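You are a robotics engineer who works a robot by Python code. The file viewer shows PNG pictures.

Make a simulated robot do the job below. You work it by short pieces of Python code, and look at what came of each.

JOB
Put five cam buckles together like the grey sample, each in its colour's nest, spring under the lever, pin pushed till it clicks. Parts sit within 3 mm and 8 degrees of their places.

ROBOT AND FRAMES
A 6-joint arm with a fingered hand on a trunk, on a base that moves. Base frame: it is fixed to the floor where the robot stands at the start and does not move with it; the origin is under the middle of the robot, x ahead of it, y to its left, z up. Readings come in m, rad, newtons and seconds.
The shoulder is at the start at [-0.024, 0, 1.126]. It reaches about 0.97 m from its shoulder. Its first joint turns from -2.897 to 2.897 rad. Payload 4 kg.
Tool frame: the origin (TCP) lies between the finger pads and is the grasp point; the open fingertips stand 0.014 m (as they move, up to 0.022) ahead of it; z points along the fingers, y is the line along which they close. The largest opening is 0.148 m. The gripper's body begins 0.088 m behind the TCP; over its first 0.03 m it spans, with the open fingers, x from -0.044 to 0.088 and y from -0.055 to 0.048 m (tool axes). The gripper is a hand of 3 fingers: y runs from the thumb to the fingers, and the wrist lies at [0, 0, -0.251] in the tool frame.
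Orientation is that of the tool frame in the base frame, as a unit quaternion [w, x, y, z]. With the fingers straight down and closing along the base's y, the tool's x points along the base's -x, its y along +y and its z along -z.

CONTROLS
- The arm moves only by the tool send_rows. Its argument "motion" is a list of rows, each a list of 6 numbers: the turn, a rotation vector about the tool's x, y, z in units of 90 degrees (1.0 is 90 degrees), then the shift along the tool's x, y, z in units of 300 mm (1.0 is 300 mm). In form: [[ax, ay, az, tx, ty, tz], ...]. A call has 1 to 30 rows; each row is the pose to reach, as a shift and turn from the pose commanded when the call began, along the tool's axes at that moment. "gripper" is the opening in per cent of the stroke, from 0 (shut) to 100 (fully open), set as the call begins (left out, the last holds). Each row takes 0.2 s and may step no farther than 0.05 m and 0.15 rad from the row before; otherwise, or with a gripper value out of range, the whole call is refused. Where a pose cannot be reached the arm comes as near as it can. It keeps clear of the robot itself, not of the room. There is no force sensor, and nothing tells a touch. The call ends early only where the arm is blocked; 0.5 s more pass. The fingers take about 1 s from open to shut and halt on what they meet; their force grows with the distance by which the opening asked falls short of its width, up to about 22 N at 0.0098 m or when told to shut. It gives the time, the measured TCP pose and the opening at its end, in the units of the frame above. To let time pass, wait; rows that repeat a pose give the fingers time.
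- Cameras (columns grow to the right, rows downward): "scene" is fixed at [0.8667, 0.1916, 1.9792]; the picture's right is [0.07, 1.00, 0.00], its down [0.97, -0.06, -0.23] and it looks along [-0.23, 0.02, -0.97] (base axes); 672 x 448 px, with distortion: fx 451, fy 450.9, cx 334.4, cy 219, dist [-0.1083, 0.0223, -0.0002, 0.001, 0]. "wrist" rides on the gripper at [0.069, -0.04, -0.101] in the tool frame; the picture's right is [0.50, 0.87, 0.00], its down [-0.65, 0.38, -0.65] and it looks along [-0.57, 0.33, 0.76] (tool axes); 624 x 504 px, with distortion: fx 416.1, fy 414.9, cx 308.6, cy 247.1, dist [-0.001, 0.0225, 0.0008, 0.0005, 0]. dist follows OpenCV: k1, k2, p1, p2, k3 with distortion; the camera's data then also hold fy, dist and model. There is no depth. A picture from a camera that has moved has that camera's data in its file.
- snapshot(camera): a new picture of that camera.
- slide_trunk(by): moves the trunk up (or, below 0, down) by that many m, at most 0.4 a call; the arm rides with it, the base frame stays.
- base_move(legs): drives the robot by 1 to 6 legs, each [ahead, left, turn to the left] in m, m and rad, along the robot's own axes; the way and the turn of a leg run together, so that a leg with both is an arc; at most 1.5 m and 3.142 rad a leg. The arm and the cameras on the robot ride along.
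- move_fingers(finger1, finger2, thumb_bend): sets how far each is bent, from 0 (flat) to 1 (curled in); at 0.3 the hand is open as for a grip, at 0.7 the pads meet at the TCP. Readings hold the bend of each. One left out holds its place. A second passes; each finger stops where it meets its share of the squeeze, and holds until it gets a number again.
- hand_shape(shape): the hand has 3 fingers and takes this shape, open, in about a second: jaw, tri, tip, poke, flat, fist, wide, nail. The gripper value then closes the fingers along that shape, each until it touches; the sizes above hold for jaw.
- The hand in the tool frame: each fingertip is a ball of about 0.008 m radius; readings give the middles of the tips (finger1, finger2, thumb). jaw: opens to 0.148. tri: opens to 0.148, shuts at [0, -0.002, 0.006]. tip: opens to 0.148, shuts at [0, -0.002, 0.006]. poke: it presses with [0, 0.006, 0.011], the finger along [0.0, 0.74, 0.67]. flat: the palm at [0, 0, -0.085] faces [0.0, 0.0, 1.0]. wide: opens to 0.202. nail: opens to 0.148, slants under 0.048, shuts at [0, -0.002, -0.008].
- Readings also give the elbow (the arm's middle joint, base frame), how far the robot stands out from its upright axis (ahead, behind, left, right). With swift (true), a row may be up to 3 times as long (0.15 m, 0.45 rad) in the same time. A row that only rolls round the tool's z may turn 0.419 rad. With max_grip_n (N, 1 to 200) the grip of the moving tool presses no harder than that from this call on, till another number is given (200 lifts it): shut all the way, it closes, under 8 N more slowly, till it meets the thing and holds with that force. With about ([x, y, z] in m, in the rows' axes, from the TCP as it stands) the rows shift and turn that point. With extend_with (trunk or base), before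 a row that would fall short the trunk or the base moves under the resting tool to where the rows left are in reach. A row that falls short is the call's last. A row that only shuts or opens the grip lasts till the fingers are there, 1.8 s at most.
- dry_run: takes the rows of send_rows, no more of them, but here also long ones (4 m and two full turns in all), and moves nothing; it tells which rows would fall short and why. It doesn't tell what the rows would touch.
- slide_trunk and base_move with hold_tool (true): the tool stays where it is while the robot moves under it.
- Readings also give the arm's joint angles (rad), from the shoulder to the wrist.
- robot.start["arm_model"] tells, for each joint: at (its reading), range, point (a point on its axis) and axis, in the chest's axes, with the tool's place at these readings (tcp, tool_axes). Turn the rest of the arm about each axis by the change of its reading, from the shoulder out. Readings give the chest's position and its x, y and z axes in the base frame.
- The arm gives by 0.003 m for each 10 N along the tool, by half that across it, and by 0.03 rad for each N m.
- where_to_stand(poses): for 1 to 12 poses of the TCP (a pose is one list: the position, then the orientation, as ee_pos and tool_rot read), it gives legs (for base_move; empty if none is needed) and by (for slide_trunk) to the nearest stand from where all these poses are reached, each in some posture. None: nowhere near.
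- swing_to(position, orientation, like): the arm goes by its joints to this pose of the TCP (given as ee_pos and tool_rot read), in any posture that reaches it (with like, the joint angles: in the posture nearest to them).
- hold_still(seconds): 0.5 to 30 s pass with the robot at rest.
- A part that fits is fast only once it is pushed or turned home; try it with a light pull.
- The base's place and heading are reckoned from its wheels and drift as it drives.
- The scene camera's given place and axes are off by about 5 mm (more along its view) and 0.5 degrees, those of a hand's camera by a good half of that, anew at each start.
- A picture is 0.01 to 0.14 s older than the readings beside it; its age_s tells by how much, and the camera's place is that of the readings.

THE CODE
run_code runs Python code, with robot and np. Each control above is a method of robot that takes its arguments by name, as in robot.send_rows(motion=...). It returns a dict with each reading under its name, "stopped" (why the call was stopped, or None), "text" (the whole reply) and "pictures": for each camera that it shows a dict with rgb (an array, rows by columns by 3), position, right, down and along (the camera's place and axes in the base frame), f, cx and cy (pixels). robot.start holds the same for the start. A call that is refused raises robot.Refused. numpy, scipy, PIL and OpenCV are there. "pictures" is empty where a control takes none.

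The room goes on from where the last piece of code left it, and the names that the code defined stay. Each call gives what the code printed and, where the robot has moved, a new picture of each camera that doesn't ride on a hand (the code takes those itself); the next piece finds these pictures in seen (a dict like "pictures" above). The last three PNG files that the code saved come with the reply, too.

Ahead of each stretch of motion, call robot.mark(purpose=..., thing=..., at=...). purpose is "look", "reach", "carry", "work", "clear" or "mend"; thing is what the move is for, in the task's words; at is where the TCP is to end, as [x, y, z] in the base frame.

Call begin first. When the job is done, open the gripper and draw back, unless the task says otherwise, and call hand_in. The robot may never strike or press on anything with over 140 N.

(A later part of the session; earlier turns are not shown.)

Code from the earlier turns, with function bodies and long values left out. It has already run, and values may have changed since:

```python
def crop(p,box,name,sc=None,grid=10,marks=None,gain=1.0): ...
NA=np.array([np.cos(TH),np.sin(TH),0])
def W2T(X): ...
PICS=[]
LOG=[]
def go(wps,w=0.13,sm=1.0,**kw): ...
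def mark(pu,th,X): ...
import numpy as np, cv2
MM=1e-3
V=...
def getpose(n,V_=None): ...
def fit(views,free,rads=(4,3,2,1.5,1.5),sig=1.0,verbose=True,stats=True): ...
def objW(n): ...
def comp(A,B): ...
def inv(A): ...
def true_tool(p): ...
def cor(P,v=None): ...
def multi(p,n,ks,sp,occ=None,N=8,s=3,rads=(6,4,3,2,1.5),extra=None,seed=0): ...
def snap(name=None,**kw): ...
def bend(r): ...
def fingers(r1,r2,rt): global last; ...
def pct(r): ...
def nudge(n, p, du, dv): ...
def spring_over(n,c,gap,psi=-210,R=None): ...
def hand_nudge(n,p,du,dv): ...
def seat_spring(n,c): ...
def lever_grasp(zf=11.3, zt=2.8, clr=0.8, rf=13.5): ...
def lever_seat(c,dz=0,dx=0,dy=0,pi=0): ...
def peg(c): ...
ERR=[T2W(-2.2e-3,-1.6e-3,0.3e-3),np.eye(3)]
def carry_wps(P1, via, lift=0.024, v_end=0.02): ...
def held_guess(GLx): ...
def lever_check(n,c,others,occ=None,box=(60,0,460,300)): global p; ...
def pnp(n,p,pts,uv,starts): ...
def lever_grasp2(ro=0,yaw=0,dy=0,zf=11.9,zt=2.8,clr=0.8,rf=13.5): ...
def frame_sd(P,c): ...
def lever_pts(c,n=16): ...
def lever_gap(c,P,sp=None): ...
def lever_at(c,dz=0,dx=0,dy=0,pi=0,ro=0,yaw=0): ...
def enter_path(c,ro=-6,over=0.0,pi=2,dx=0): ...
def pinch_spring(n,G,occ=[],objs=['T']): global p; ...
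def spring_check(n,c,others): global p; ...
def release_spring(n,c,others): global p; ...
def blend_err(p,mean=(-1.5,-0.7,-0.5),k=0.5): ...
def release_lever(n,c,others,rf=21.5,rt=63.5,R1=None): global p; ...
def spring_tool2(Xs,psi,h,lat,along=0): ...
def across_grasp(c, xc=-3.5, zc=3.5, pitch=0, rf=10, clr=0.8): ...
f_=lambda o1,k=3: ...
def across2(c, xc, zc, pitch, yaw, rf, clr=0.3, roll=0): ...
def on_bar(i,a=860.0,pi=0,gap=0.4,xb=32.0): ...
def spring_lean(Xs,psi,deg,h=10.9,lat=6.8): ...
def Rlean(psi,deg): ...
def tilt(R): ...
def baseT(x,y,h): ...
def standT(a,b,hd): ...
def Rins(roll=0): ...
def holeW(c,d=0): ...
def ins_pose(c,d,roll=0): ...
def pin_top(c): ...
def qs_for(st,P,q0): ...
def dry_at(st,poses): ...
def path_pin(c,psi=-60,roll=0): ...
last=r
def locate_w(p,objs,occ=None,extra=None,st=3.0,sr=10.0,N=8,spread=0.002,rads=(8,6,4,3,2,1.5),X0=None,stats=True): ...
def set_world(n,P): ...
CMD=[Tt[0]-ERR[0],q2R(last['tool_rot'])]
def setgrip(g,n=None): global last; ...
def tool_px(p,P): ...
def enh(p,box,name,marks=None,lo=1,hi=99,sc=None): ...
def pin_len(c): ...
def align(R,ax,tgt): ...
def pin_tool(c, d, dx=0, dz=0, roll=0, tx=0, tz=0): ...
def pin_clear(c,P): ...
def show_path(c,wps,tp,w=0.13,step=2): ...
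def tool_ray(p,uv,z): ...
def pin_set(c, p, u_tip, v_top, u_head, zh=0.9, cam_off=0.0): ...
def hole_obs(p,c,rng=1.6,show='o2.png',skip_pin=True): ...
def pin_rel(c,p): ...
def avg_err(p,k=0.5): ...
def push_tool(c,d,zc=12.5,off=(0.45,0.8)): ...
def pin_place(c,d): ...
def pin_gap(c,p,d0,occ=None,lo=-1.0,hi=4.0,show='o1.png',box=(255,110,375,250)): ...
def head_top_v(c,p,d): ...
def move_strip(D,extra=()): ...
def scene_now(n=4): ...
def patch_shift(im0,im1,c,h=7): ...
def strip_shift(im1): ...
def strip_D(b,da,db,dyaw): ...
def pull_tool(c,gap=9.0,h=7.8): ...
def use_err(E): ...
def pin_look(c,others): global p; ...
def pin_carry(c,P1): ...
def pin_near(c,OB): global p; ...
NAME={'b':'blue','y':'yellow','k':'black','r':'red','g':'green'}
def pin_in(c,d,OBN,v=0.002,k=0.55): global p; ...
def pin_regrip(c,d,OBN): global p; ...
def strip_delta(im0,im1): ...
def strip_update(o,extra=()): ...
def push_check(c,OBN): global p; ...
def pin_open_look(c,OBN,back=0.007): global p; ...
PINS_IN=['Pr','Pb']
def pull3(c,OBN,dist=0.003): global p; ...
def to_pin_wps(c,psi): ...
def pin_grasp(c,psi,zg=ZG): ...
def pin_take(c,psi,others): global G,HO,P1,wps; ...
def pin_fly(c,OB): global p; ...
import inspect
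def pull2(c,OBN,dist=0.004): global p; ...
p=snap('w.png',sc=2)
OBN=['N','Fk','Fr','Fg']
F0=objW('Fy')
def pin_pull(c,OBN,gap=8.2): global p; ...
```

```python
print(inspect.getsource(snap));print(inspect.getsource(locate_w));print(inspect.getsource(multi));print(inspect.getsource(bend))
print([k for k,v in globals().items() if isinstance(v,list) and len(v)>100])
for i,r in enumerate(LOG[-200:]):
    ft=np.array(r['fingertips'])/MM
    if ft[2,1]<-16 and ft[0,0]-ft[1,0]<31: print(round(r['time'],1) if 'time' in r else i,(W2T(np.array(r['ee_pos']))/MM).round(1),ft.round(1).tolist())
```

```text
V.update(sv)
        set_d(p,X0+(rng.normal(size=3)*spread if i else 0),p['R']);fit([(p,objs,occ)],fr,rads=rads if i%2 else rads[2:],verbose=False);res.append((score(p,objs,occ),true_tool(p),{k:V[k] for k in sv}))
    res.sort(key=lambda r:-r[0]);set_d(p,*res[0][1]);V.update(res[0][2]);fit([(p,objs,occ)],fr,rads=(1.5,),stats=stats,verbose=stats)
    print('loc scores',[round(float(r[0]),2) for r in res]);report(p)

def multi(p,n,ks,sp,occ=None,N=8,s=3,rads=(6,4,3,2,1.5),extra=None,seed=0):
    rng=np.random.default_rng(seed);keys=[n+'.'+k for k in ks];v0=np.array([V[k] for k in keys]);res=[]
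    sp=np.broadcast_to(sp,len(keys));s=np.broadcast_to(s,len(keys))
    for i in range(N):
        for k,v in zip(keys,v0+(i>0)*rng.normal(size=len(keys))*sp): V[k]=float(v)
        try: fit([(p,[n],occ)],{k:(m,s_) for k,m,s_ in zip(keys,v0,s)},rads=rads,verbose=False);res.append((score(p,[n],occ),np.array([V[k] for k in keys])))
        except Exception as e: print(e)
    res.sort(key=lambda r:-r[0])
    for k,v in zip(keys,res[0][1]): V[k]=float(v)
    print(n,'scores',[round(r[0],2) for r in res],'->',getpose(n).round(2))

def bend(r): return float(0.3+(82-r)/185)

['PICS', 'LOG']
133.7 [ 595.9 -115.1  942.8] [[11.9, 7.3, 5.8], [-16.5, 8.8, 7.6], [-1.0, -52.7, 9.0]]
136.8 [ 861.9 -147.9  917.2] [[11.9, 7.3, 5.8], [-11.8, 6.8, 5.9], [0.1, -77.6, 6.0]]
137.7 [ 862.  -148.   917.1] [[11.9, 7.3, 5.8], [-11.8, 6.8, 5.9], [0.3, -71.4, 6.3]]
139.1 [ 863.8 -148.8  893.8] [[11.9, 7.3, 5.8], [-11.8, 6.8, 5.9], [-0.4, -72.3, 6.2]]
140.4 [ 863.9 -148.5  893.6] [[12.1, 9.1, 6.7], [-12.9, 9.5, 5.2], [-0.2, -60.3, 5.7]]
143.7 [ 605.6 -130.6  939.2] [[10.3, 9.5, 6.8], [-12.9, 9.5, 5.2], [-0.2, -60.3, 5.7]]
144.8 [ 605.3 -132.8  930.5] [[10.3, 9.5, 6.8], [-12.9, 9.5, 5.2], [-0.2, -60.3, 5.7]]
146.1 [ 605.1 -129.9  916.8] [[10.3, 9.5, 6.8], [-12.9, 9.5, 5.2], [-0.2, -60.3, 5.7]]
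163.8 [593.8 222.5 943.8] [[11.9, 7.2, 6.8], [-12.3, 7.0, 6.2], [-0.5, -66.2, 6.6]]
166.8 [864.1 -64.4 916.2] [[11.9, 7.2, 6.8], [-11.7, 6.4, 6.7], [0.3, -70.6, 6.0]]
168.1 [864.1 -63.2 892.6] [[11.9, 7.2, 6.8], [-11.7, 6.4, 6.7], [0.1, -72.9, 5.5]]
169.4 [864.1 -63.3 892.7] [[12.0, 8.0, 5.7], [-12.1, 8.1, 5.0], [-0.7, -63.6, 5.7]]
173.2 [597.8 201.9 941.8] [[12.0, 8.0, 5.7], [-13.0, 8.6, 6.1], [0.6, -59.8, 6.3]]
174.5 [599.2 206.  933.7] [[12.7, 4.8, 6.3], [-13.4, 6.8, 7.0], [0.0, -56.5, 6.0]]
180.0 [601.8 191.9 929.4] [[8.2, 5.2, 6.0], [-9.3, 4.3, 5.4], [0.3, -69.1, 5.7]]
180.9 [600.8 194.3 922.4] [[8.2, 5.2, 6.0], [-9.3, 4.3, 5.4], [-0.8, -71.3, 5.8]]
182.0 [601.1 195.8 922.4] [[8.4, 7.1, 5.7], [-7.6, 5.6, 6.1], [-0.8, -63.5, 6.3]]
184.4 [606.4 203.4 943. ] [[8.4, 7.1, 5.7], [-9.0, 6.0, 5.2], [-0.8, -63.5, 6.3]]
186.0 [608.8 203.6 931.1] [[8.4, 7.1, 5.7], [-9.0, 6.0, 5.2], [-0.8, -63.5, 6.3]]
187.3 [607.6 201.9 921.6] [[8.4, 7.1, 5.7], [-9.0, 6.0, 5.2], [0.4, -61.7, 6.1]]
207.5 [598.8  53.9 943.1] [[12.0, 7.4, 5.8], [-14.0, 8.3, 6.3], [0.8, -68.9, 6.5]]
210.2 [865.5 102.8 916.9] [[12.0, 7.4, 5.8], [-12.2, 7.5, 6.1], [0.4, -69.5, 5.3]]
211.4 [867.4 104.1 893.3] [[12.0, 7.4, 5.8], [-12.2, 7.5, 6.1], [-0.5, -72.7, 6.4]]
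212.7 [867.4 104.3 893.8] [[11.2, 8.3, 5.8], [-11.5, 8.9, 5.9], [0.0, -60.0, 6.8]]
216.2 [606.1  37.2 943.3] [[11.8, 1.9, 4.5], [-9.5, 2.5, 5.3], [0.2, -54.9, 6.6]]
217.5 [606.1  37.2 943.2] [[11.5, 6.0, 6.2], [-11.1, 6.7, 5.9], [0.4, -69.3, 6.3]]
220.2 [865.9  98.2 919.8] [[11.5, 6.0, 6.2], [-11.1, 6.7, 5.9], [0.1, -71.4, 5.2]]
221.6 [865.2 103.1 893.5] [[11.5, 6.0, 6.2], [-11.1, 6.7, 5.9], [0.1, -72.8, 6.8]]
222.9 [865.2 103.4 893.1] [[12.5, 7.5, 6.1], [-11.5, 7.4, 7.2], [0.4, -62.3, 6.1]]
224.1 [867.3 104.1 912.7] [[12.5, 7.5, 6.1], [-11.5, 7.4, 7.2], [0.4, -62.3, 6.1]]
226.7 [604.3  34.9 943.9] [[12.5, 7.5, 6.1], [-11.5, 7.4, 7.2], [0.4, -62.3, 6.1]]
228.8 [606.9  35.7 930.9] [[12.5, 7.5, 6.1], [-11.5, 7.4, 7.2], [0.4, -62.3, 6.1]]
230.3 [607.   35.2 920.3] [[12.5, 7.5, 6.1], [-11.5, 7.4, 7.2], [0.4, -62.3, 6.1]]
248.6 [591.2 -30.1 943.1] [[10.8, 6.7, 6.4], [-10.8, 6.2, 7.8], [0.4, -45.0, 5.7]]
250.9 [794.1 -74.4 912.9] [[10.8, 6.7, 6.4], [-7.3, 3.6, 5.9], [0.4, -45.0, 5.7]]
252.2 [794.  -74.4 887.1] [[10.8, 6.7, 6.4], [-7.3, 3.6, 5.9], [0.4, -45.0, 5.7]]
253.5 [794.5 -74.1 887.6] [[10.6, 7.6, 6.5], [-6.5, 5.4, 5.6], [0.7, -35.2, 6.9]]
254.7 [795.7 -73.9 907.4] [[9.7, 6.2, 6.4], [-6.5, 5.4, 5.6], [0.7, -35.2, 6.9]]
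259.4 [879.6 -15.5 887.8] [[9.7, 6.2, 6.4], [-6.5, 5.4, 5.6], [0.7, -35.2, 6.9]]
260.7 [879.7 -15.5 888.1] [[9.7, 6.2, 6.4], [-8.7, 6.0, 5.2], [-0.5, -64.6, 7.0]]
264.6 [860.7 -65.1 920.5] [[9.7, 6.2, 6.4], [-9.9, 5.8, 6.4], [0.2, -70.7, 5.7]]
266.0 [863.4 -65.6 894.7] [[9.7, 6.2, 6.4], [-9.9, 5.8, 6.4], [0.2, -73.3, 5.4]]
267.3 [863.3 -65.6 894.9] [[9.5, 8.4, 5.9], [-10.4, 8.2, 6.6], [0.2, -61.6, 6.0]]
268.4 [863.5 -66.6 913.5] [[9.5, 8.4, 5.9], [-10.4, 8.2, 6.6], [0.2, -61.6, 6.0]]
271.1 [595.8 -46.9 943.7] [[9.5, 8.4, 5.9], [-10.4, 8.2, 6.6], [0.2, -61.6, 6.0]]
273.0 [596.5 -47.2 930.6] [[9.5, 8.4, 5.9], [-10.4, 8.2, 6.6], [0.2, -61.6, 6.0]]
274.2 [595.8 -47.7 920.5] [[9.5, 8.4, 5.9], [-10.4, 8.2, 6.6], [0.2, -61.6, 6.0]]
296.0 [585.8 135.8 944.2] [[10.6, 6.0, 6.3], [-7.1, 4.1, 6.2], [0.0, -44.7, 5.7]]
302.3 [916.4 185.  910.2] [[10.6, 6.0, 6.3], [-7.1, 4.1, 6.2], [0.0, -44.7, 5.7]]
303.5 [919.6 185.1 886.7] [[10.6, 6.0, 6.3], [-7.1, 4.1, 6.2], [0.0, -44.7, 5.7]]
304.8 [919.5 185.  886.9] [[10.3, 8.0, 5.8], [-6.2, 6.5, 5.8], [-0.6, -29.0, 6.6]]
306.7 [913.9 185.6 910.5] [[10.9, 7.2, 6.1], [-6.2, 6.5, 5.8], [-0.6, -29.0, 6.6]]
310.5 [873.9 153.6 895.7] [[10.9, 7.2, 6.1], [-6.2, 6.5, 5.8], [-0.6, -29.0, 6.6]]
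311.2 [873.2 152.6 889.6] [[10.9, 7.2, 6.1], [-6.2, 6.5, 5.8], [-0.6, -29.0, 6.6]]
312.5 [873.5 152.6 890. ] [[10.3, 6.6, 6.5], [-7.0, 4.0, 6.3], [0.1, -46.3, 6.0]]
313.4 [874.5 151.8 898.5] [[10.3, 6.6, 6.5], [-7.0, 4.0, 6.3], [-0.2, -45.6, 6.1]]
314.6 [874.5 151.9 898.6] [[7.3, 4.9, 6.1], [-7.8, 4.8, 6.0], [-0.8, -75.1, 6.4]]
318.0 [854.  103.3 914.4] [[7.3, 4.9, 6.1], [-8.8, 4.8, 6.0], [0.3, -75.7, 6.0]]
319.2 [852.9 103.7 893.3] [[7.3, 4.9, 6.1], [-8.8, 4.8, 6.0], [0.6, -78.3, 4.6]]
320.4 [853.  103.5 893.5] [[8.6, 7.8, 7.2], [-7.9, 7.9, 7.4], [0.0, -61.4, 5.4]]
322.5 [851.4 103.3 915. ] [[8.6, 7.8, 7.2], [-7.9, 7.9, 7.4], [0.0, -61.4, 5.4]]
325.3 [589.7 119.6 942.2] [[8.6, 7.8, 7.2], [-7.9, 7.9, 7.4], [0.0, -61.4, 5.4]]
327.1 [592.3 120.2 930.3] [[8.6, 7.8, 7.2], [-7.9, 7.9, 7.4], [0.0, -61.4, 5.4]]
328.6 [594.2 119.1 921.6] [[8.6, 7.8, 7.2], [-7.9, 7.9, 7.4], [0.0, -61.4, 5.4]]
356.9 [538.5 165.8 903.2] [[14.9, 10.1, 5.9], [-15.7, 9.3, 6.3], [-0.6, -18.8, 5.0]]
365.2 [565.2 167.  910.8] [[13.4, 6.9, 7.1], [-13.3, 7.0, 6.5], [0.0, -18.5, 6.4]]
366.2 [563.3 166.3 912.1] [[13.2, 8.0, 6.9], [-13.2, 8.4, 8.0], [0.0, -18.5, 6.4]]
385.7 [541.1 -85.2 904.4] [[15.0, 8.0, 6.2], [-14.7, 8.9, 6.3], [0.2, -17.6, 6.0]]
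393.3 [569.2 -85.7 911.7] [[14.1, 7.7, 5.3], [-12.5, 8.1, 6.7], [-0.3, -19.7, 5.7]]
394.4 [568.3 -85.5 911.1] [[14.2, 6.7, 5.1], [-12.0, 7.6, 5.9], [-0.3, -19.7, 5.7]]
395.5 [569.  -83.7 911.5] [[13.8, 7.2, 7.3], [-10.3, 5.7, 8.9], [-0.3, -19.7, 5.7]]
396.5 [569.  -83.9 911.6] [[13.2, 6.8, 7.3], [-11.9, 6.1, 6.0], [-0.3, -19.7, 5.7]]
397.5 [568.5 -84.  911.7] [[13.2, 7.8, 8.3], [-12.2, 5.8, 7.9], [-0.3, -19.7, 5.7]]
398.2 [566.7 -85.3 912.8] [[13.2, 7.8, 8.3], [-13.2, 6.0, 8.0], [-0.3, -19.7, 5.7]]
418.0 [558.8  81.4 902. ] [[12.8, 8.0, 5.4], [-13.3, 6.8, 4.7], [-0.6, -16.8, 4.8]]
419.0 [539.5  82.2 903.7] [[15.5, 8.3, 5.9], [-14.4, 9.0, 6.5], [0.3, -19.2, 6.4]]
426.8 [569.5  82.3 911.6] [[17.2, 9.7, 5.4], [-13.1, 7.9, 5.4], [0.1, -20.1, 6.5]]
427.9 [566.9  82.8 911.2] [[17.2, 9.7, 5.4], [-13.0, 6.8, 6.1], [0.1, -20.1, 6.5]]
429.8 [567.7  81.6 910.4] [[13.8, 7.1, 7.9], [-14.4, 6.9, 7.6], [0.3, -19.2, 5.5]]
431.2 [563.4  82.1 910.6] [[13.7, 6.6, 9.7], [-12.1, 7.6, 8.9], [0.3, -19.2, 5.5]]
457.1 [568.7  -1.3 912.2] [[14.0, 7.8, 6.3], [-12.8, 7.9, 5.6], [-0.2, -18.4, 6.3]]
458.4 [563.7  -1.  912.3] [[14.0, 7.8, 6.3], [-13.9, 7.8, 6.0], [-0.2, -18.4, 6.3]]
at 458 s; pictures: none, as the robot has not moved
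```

```python
def frame_in(i,c,OBN_):
    q=PICS[i];sv={k:v for k,v in V.items() if k.startswith('F'+c+'.')}
    X=true_tool(q)
    fit([(q,OBN_,['P'+c,'F'+c,'L'+c])],dfree(q) if 'dfree' in globals() else {},rads=(2,1.5),verbose=False) if False else None
    multi(q,'F'+c,'aby',[.8,.3,.4],occ=['P'+c,'L'+c,'N'],N=6,s=1.5,rads=(3,2,1.5))
    r=getpose('F'+c).copy();V.update(sv);return r
import io,contextlib
for c_,ids,ob in (('y',(178,179,180,183,184,185),['N','Fk','Fr','Fg']),('k',(163,164,165,168,169,170,171,172),['N','Fr','Fg','Fs'])):
    for i in ids:
        q=PICS[i]
        with contextlib.redirect_stdout(io.StringIO()):
            locate_w(q,ob,['P'+c_,'F'+c_,'L'+c_],st=2,sr=4,N=3,spread=0.0004,X0=true_tool(q)[0],stats=False)
            r=frame_in(i,c_,ob)
        print(c_,i,r.round(2),'hole a',round(r[0]-13*np.radians(r[3]-90),2), 'tool a',round(W2T(true_tool(q)[0])[0]/MM,2))
A=PICS[184]['rgb'];B=PICS[185]['rgb']
crop(PICS[184],(385,40,475,130),'o1.png',gain=1.2);crop(PICS[185],(380,35,470,125),'o2.png',gain=1.2)
```

```text
y 178 [602.18 -14.79 891.51  90.49   0.    -0.04] hole a 602.07 tool a 544.87
y 179 [602.49 -15.24 891.51  90.62   0.    -0.04] hole a 602.35 tool a 560.16
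y 180 [602.35 -15.18 891.51  90.76   0.    -0.04] hole a 602.17 tool a 542.03
y 183 [602.19 -15.04 891.51  90.2    0.    -0.04] hole a 602.15 tool a 557.34
y 184 [602.79 -14.98 891.51  90.42   0.    -0.04] hole a 602.69 tool a 568.78
y 185 [602.96 -14.8  891.51  90.38   0.    -0.04] hole a 602.87 tool a 563.3
k 163 [612.39  68.81 891.52  90.71   0.     0.  ] hole a 612.23 tool a 544.28
k 164 [612.24  68.83 891.52  90.7    0.     0.  ] hole a 612.08 tool a 557.28
k 165 [611.95  68.69 891.52  90.71   0.     0.  ] hole a 611.79 tool a 538.71
k 168 [611.7   68.76 891.52  90.68   0.     0.  ] hole a 611.55 tool a 555.81
k 169 [612.34  68.8  891.52  90.5    0.     0.  ] hole a 612.23 tool a 568.15
k 170 [612.14  68.77 891.52  90.51   0.     0.  ] hole a 612.03 tool a 565.71
k 171 [612.31  68.78 891.52  90.47   0.     0.  ] hole a 612.2 tool a 565.89
k 172 [611.74  68.9  891.52  90.69   0.     0.  ] hole a 611.58 tool a 563.32
at 458 s; pictures: o1.png, o2.png
```

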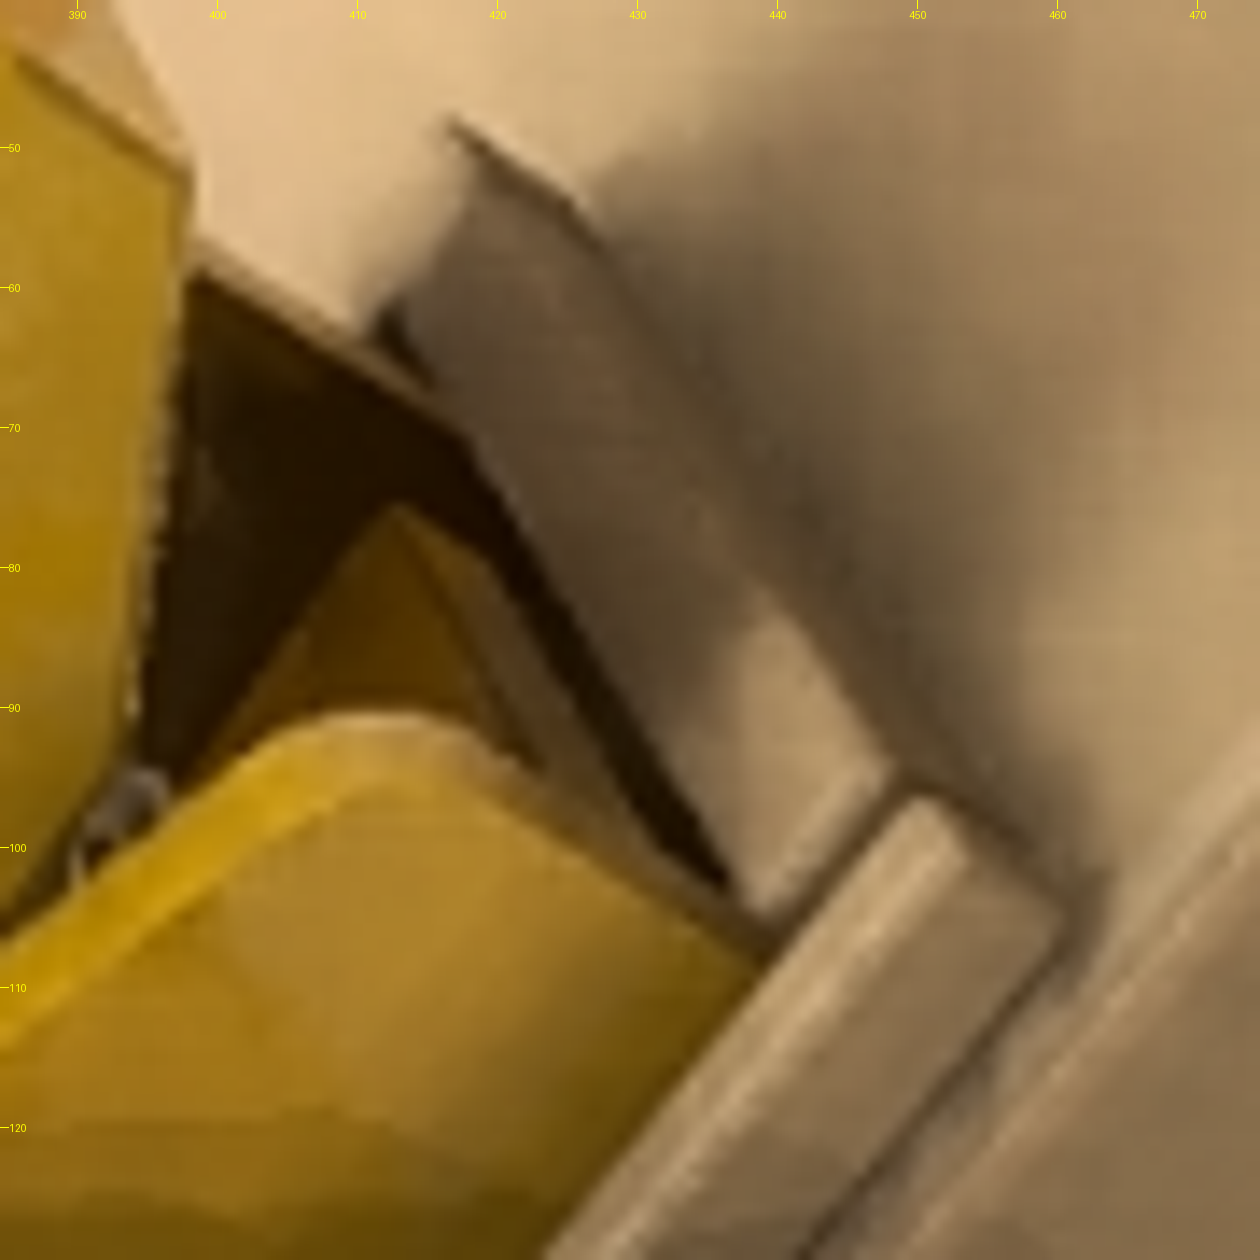

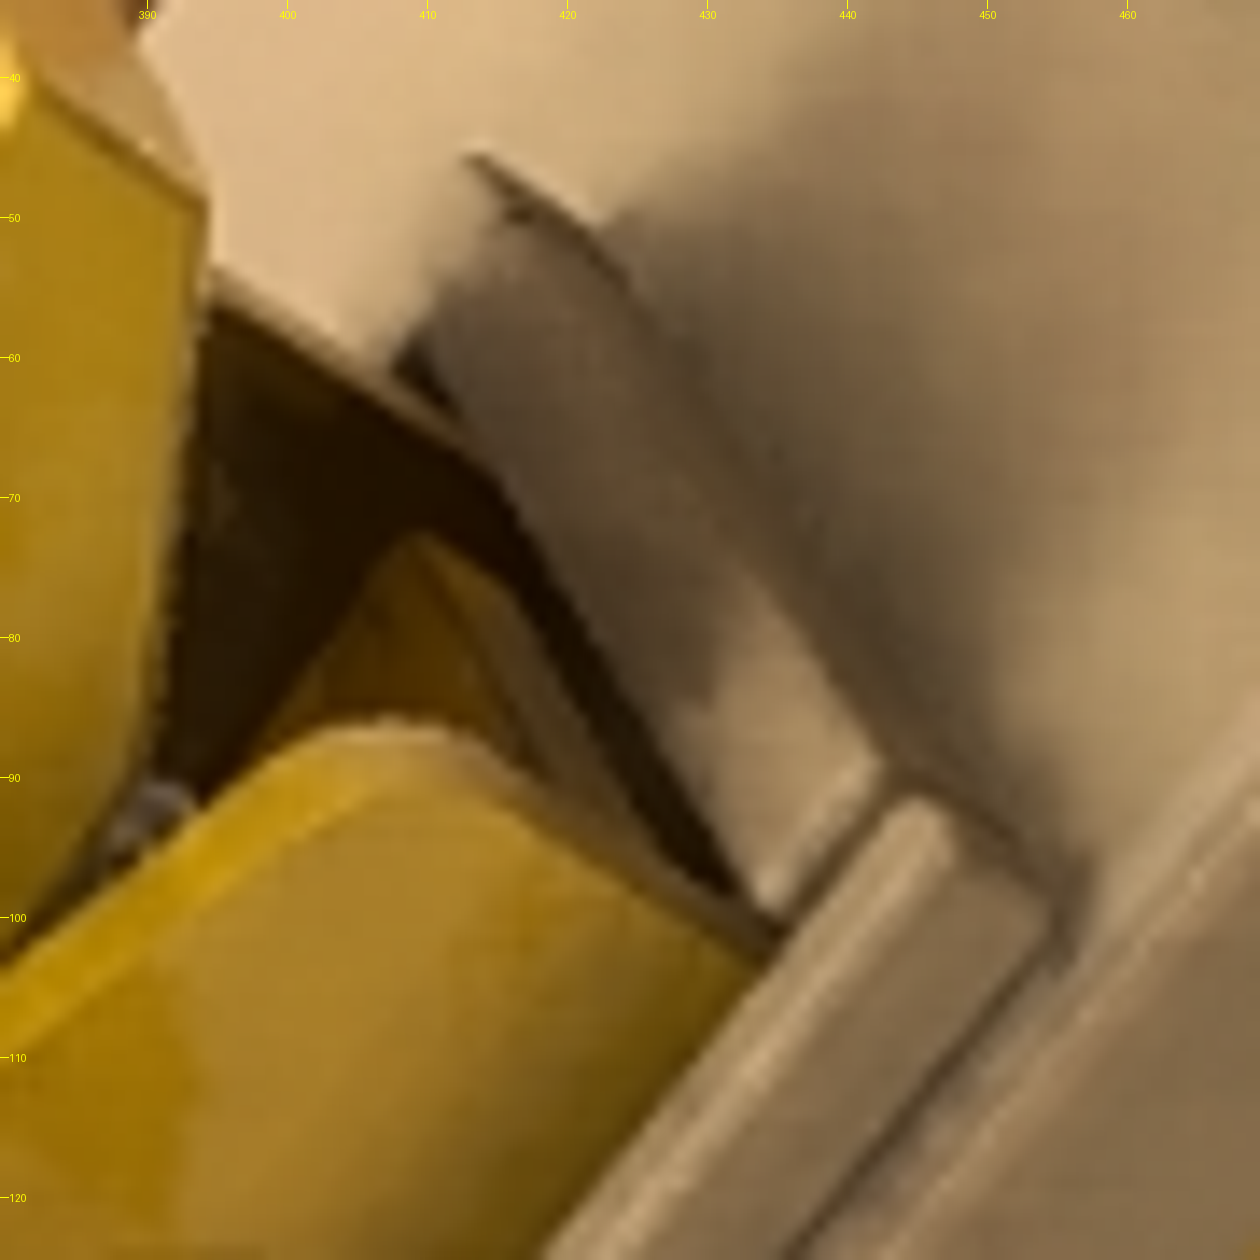

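```python
mark('mend','yellow pin',CMD[0]+NA*0.0055)
go([(CMD[0]+NA*0.0055,CMD[1],0.002)],sm=0,gripper=pct(18.5),max_grip_n=11)
print((np.array(last['fingertips'])/MM).round(1).tolist())
fingers(8,8,None)
p=snap('w.png',sc=2)
locate_w(p,OBN,['Py','Ly','Fy'],st=2,sr=4,N=4,spread=0.001,X0=CMD[0]+ERR[0],stats=False)
multi(p,'Fy','aby',[.8,.3,.4],occ=['Py','Ly','N'],N=6,s=1.5,rads=(3,2,1.5));pin_place('y',0)
print((comp(inv(true_tool(p)),objW('Py'))[0]/MM).round(2))
```

```text
t 459.4 T [ 0.5695 -0.0008  0.9119] err mm [-2.3 -1.  -0.8] rot err 0.0033 gap 0.0197 bend [0.65, 0.65, 0.65] q [-1.169, 1.073, 0.0, 2.248, -1.991, 1.784, 0.161] stop None
[[15.3, 9.2, 5.8], [-15.1, 9.3, 6.1], [0.3, -17.8, 6.5]]
t 460.3 T [ 0.5692 -0.0012  0.9118] err mm [-2.6 -1.4 -0.9] rot err 0.0033 gap 0.0144 bend [0.66, 0.66, 0.65] q [-1.171, 1.073, 0.0, 2.248, -1.99, 1.782, 0.161] stop None
[[14.2, 7.3, 5.5], [-12.9, 6.7, 6.6], [0.3, -17.8, 6.5]]
pic 186 6 tool [ 0.5675 -0.002   0.9118]
loc scores [0.53, 0.53, 0.51, 0.36]
true-cmd mm [-3.53 -1.43  0.53] rot(table axes) mrad [ 3.   1.6 -4.8] | true-cam [0.82 0.77 1.45] | true-read [-0.9  -0.    1.44]
Fy scores [np.float64(0.81), np.float64(0.8), np.float64(0.8), np.float64(0.8), np.float64(0.78), np.float64(0.42)] -> [603.06 -14.73 891.51  90.42   0.    -0.04]
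[0.57 8.48 5.23]
at 460 s; pictures: scene, w.png
```

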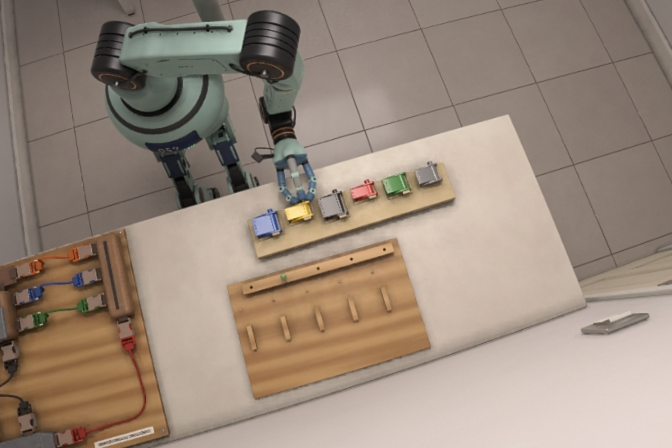

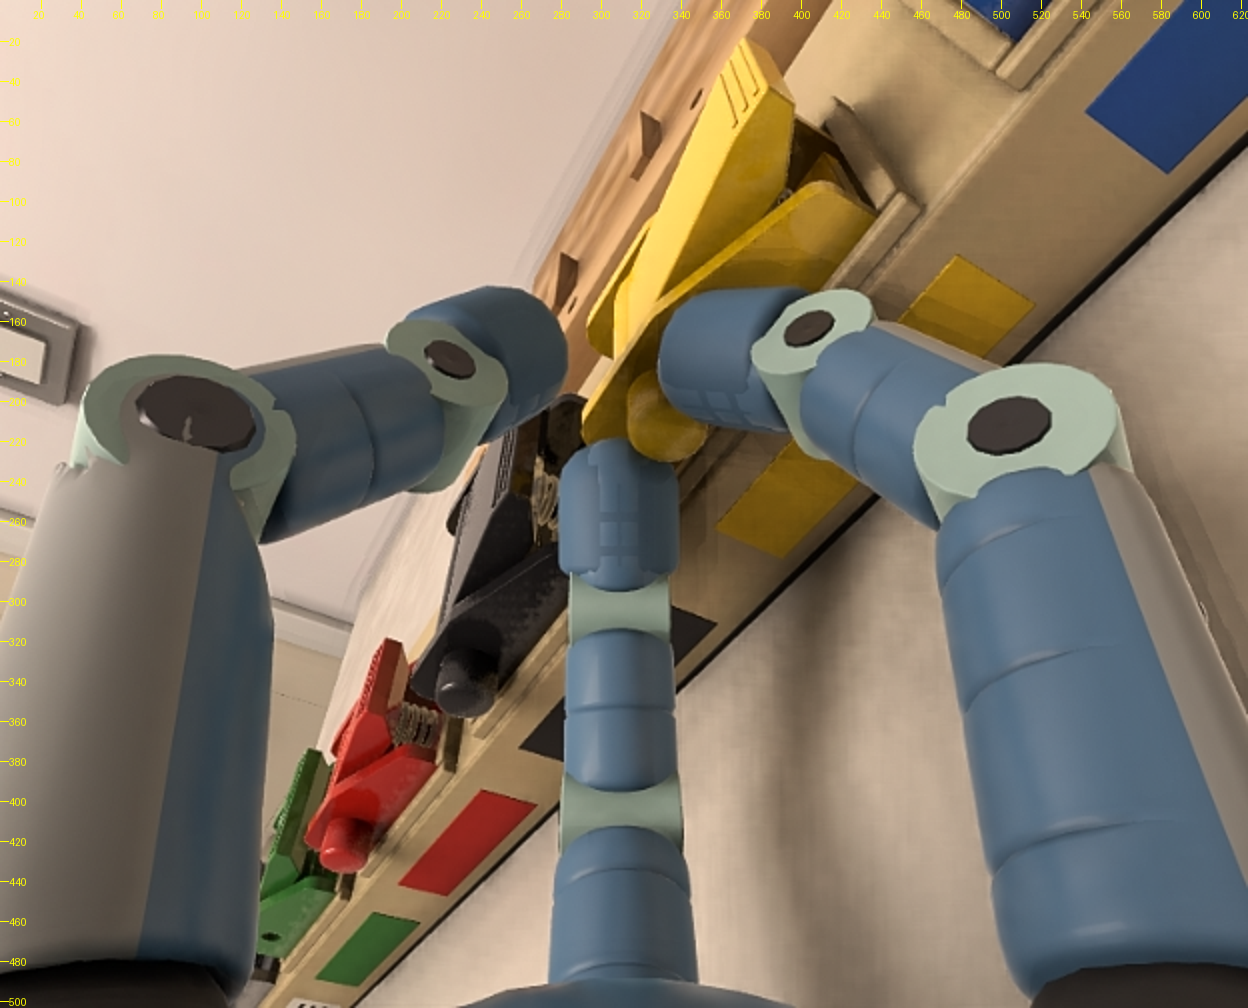

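```python
mark('work','yellow pin',CMD[0]-NA*0.0035)
fingers(7,7,None)
p=snap('w0.png',sc=2)
locate_w(p,OBN,['Py','Ly','Fy'],st=2,sr=4,N=4,spread=0.001,X0=CMD[0]+ERR[0],stats=False)
multi(p,'Fy','aby',[.8,.3,.4],occ=['Py','Ly','N'],N=6,s=1.5,rads=(3,2,1.5));pin_place('y',0)
print((comp(inv(true_tool(p)),objW('Py'))[0]/MM).round(2))
pull3('y',OBN,0.0035);print((comp(inv(true_tool(p)),objW('Py'))[0]/MM).round(2))
```

```text
t 461.2 T [ 0.5686 -0.0012  0.9103] err mm [-3.2 -1.4 -2.4] rot err 0.0048 gap 0.0137 bend [0.66, 0.66, 0.65] q [-1.173, 1.073, 0.0, 2.248, -1.986, 1.782, 0.161] stop None
[[13.0, 6.5, 7.6], [-11.8, 6.9, 6.0], [0.3, -17.8, 6.5]]
pic 187 6 tool [ 0.567  -0.0009  0.9129]
loc scores [0.53, 0.45, 0.34, 0.32]
true-cmd mm [-4.39 -1.59  0.4 ] rot(table axes) mrad [ 3.1  2.3 -4.7] | true-cam [ 0.46 -0.46  0.25] | true-read [-1.15 -0.2   2.82]
Fy scores [np.float64(0.78), np.float64(0.78), np.float64(0.78), np.float64(0.77), np.float64(0.77), np.float64(0.6)] -> [603.2  -14.68 891.51  90.51   0.    -0.04]
[0.41 8.35 6.21]
t 462.1 T [ 0.5681 -0.0012  0.9102] err mm [-0.2 -1.4 -2.5] rot err 0.0033 gap 0.0139 bend [0.65, 0.66, 0.65] q [-1.175, 1.075, 0.0, 2.25, -1.984, 1.784, 0.164] stop None
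[[12.6, 7.4, 8.1], [-11.8, 6.9, 6.0], [0.3, -17.8, 6.5]]
pic 188 6 tool [ 0.5665 -0.001   0.9127]
loc scores [0.54, 0.54, 0.54, 0.39]
true-cmd mm [-1.62 -1.64  0.32] rot(table axes) mrad [ 3.6  0.4 -4.9] | true-cam [ 0.21 -0.45  0.38] | true-read [-1.37 -0.27  2.83]
Fy scores [np.float64(0.8), np.float64(0.8), np.float64(0.79), np.float64(0.78), np.float64(0.7), np.float64(0.59)] -> [603.11 -14.72 891.46  90.52   0.     0.01]
frame moved [-0.08 -0.04 -0.04  0.01  0.    0.06]
[0.41 8.3  6.85]
at 462 s; pictures: scene, w0.png, w.png, o1.png
```

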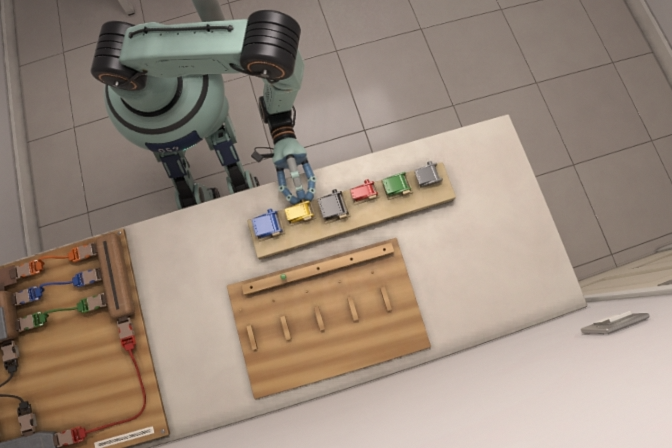

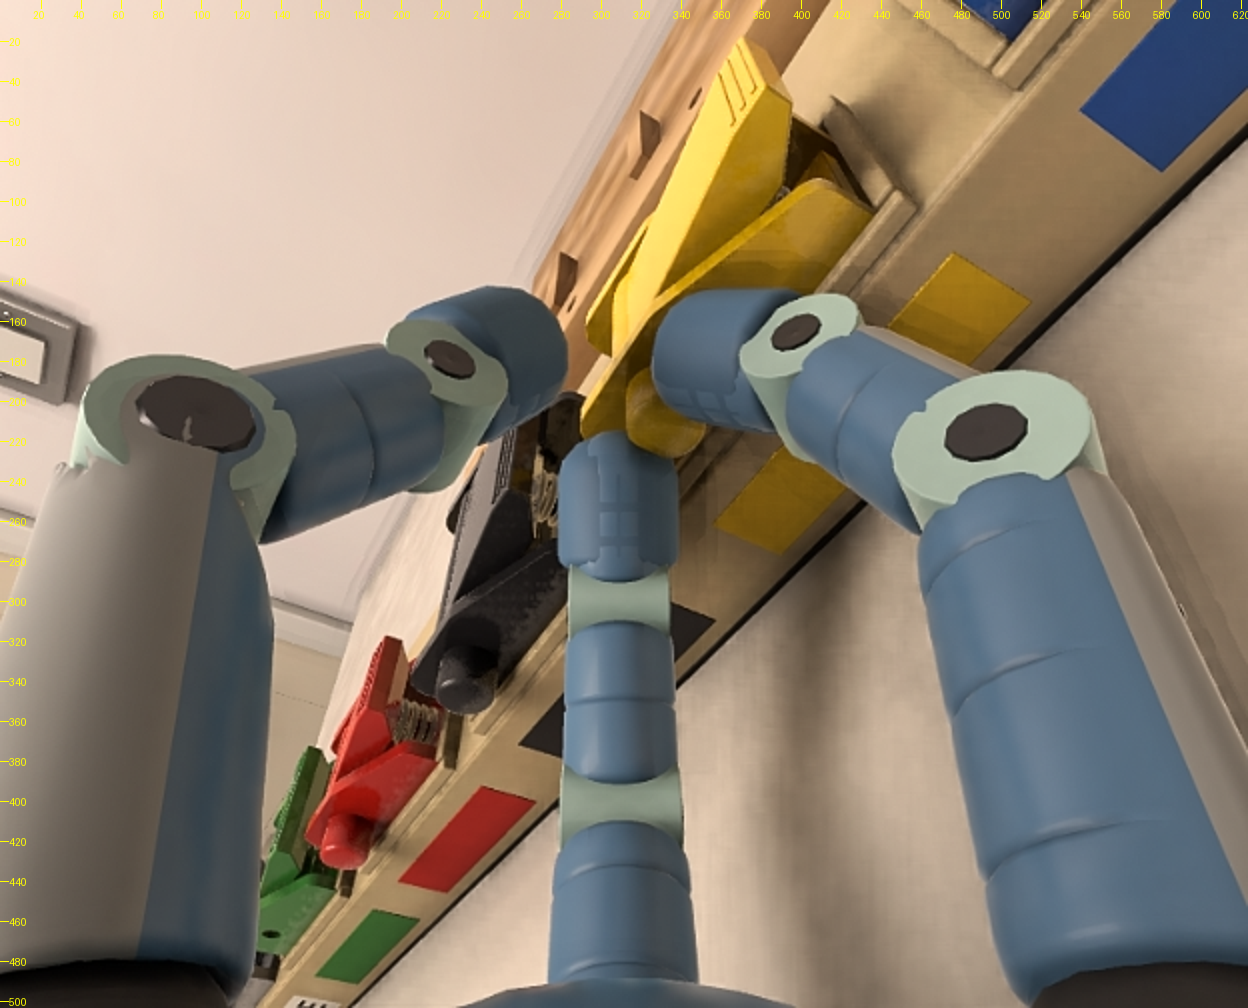

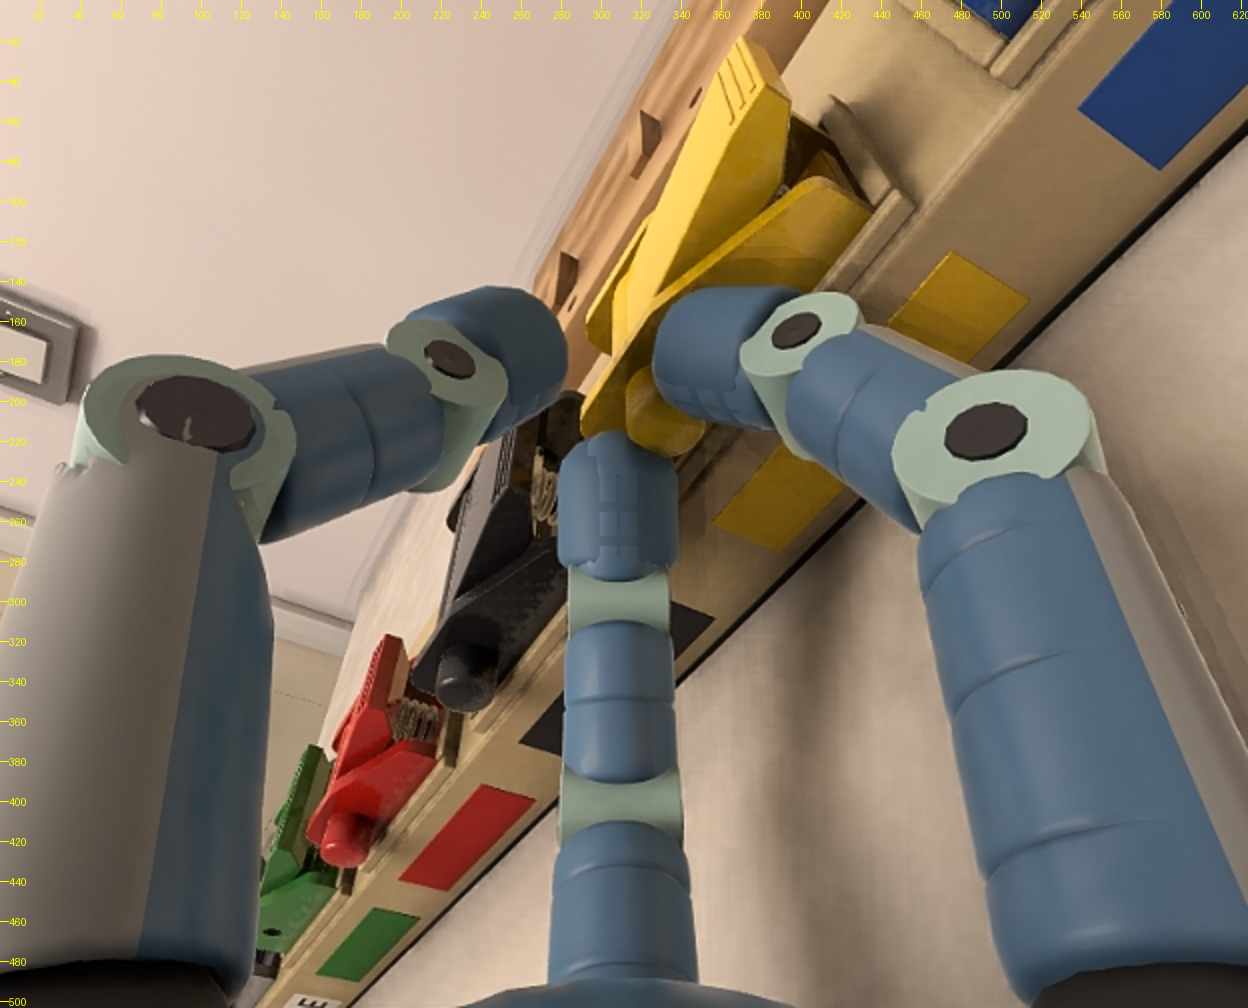

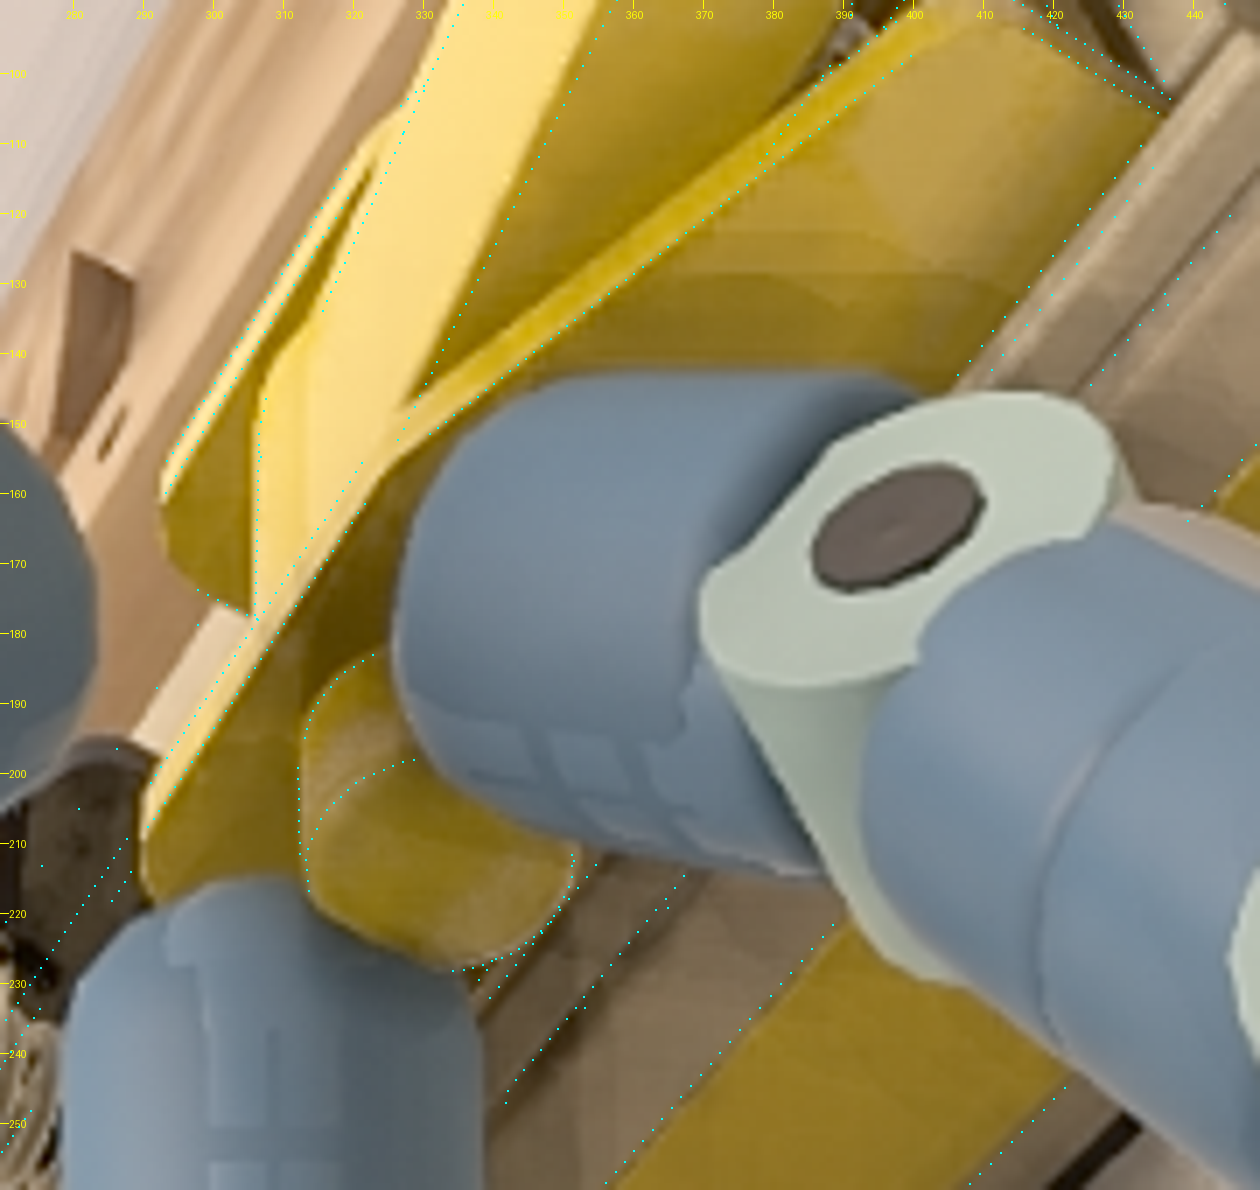

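```python
pull3('y',OBN,0.0025);print((comp(inv(true_tool(p)),objW('Py'))[0]/MM).round(2))
```

```text
t 463.2 T [ 0.5656 -0.0017  0.9103] err mm [-0.2 -1.9 -2.4] rot err 0.0053 gap 0.0139 bend [0.65, 0.66, 0.65] q [-1.182, 1.077, 0.0, 2.251, -1.977, 1.785, 0.169] stop None
[[14.0, 6.8, 7.9], [-12.1, 6.1, 8.2], [0.3, -17.8, 6.5]]
pic 189 6 tool [ 0.5647 -0.0013  0.9123]
loc scores [0.54, 0.53, 0.53, 0.4]
true-cmd mm [-1.56 -1.81  0.21] rot(table axes) mrad [ 3.5 -0.9 -4.6] | true-cam [-0.39 -0.27  0.59] | true-read [-1.32  0.09  2.62]
Fy scores [np.float64(0.77), np.float64(0.77), np.float64(0.76), np.float64(0.74), np.float64(0.66), np.float64(0.58)] -> [602.64 -14.94 891.43  91.23   0.    -0.14]
frame moved [-0.47 -0.21 -0.04  0.71  0.   -0.16]
[0.83 8.33 8.62]
at 463 s; pictures: scene, w.png, o1.png
```

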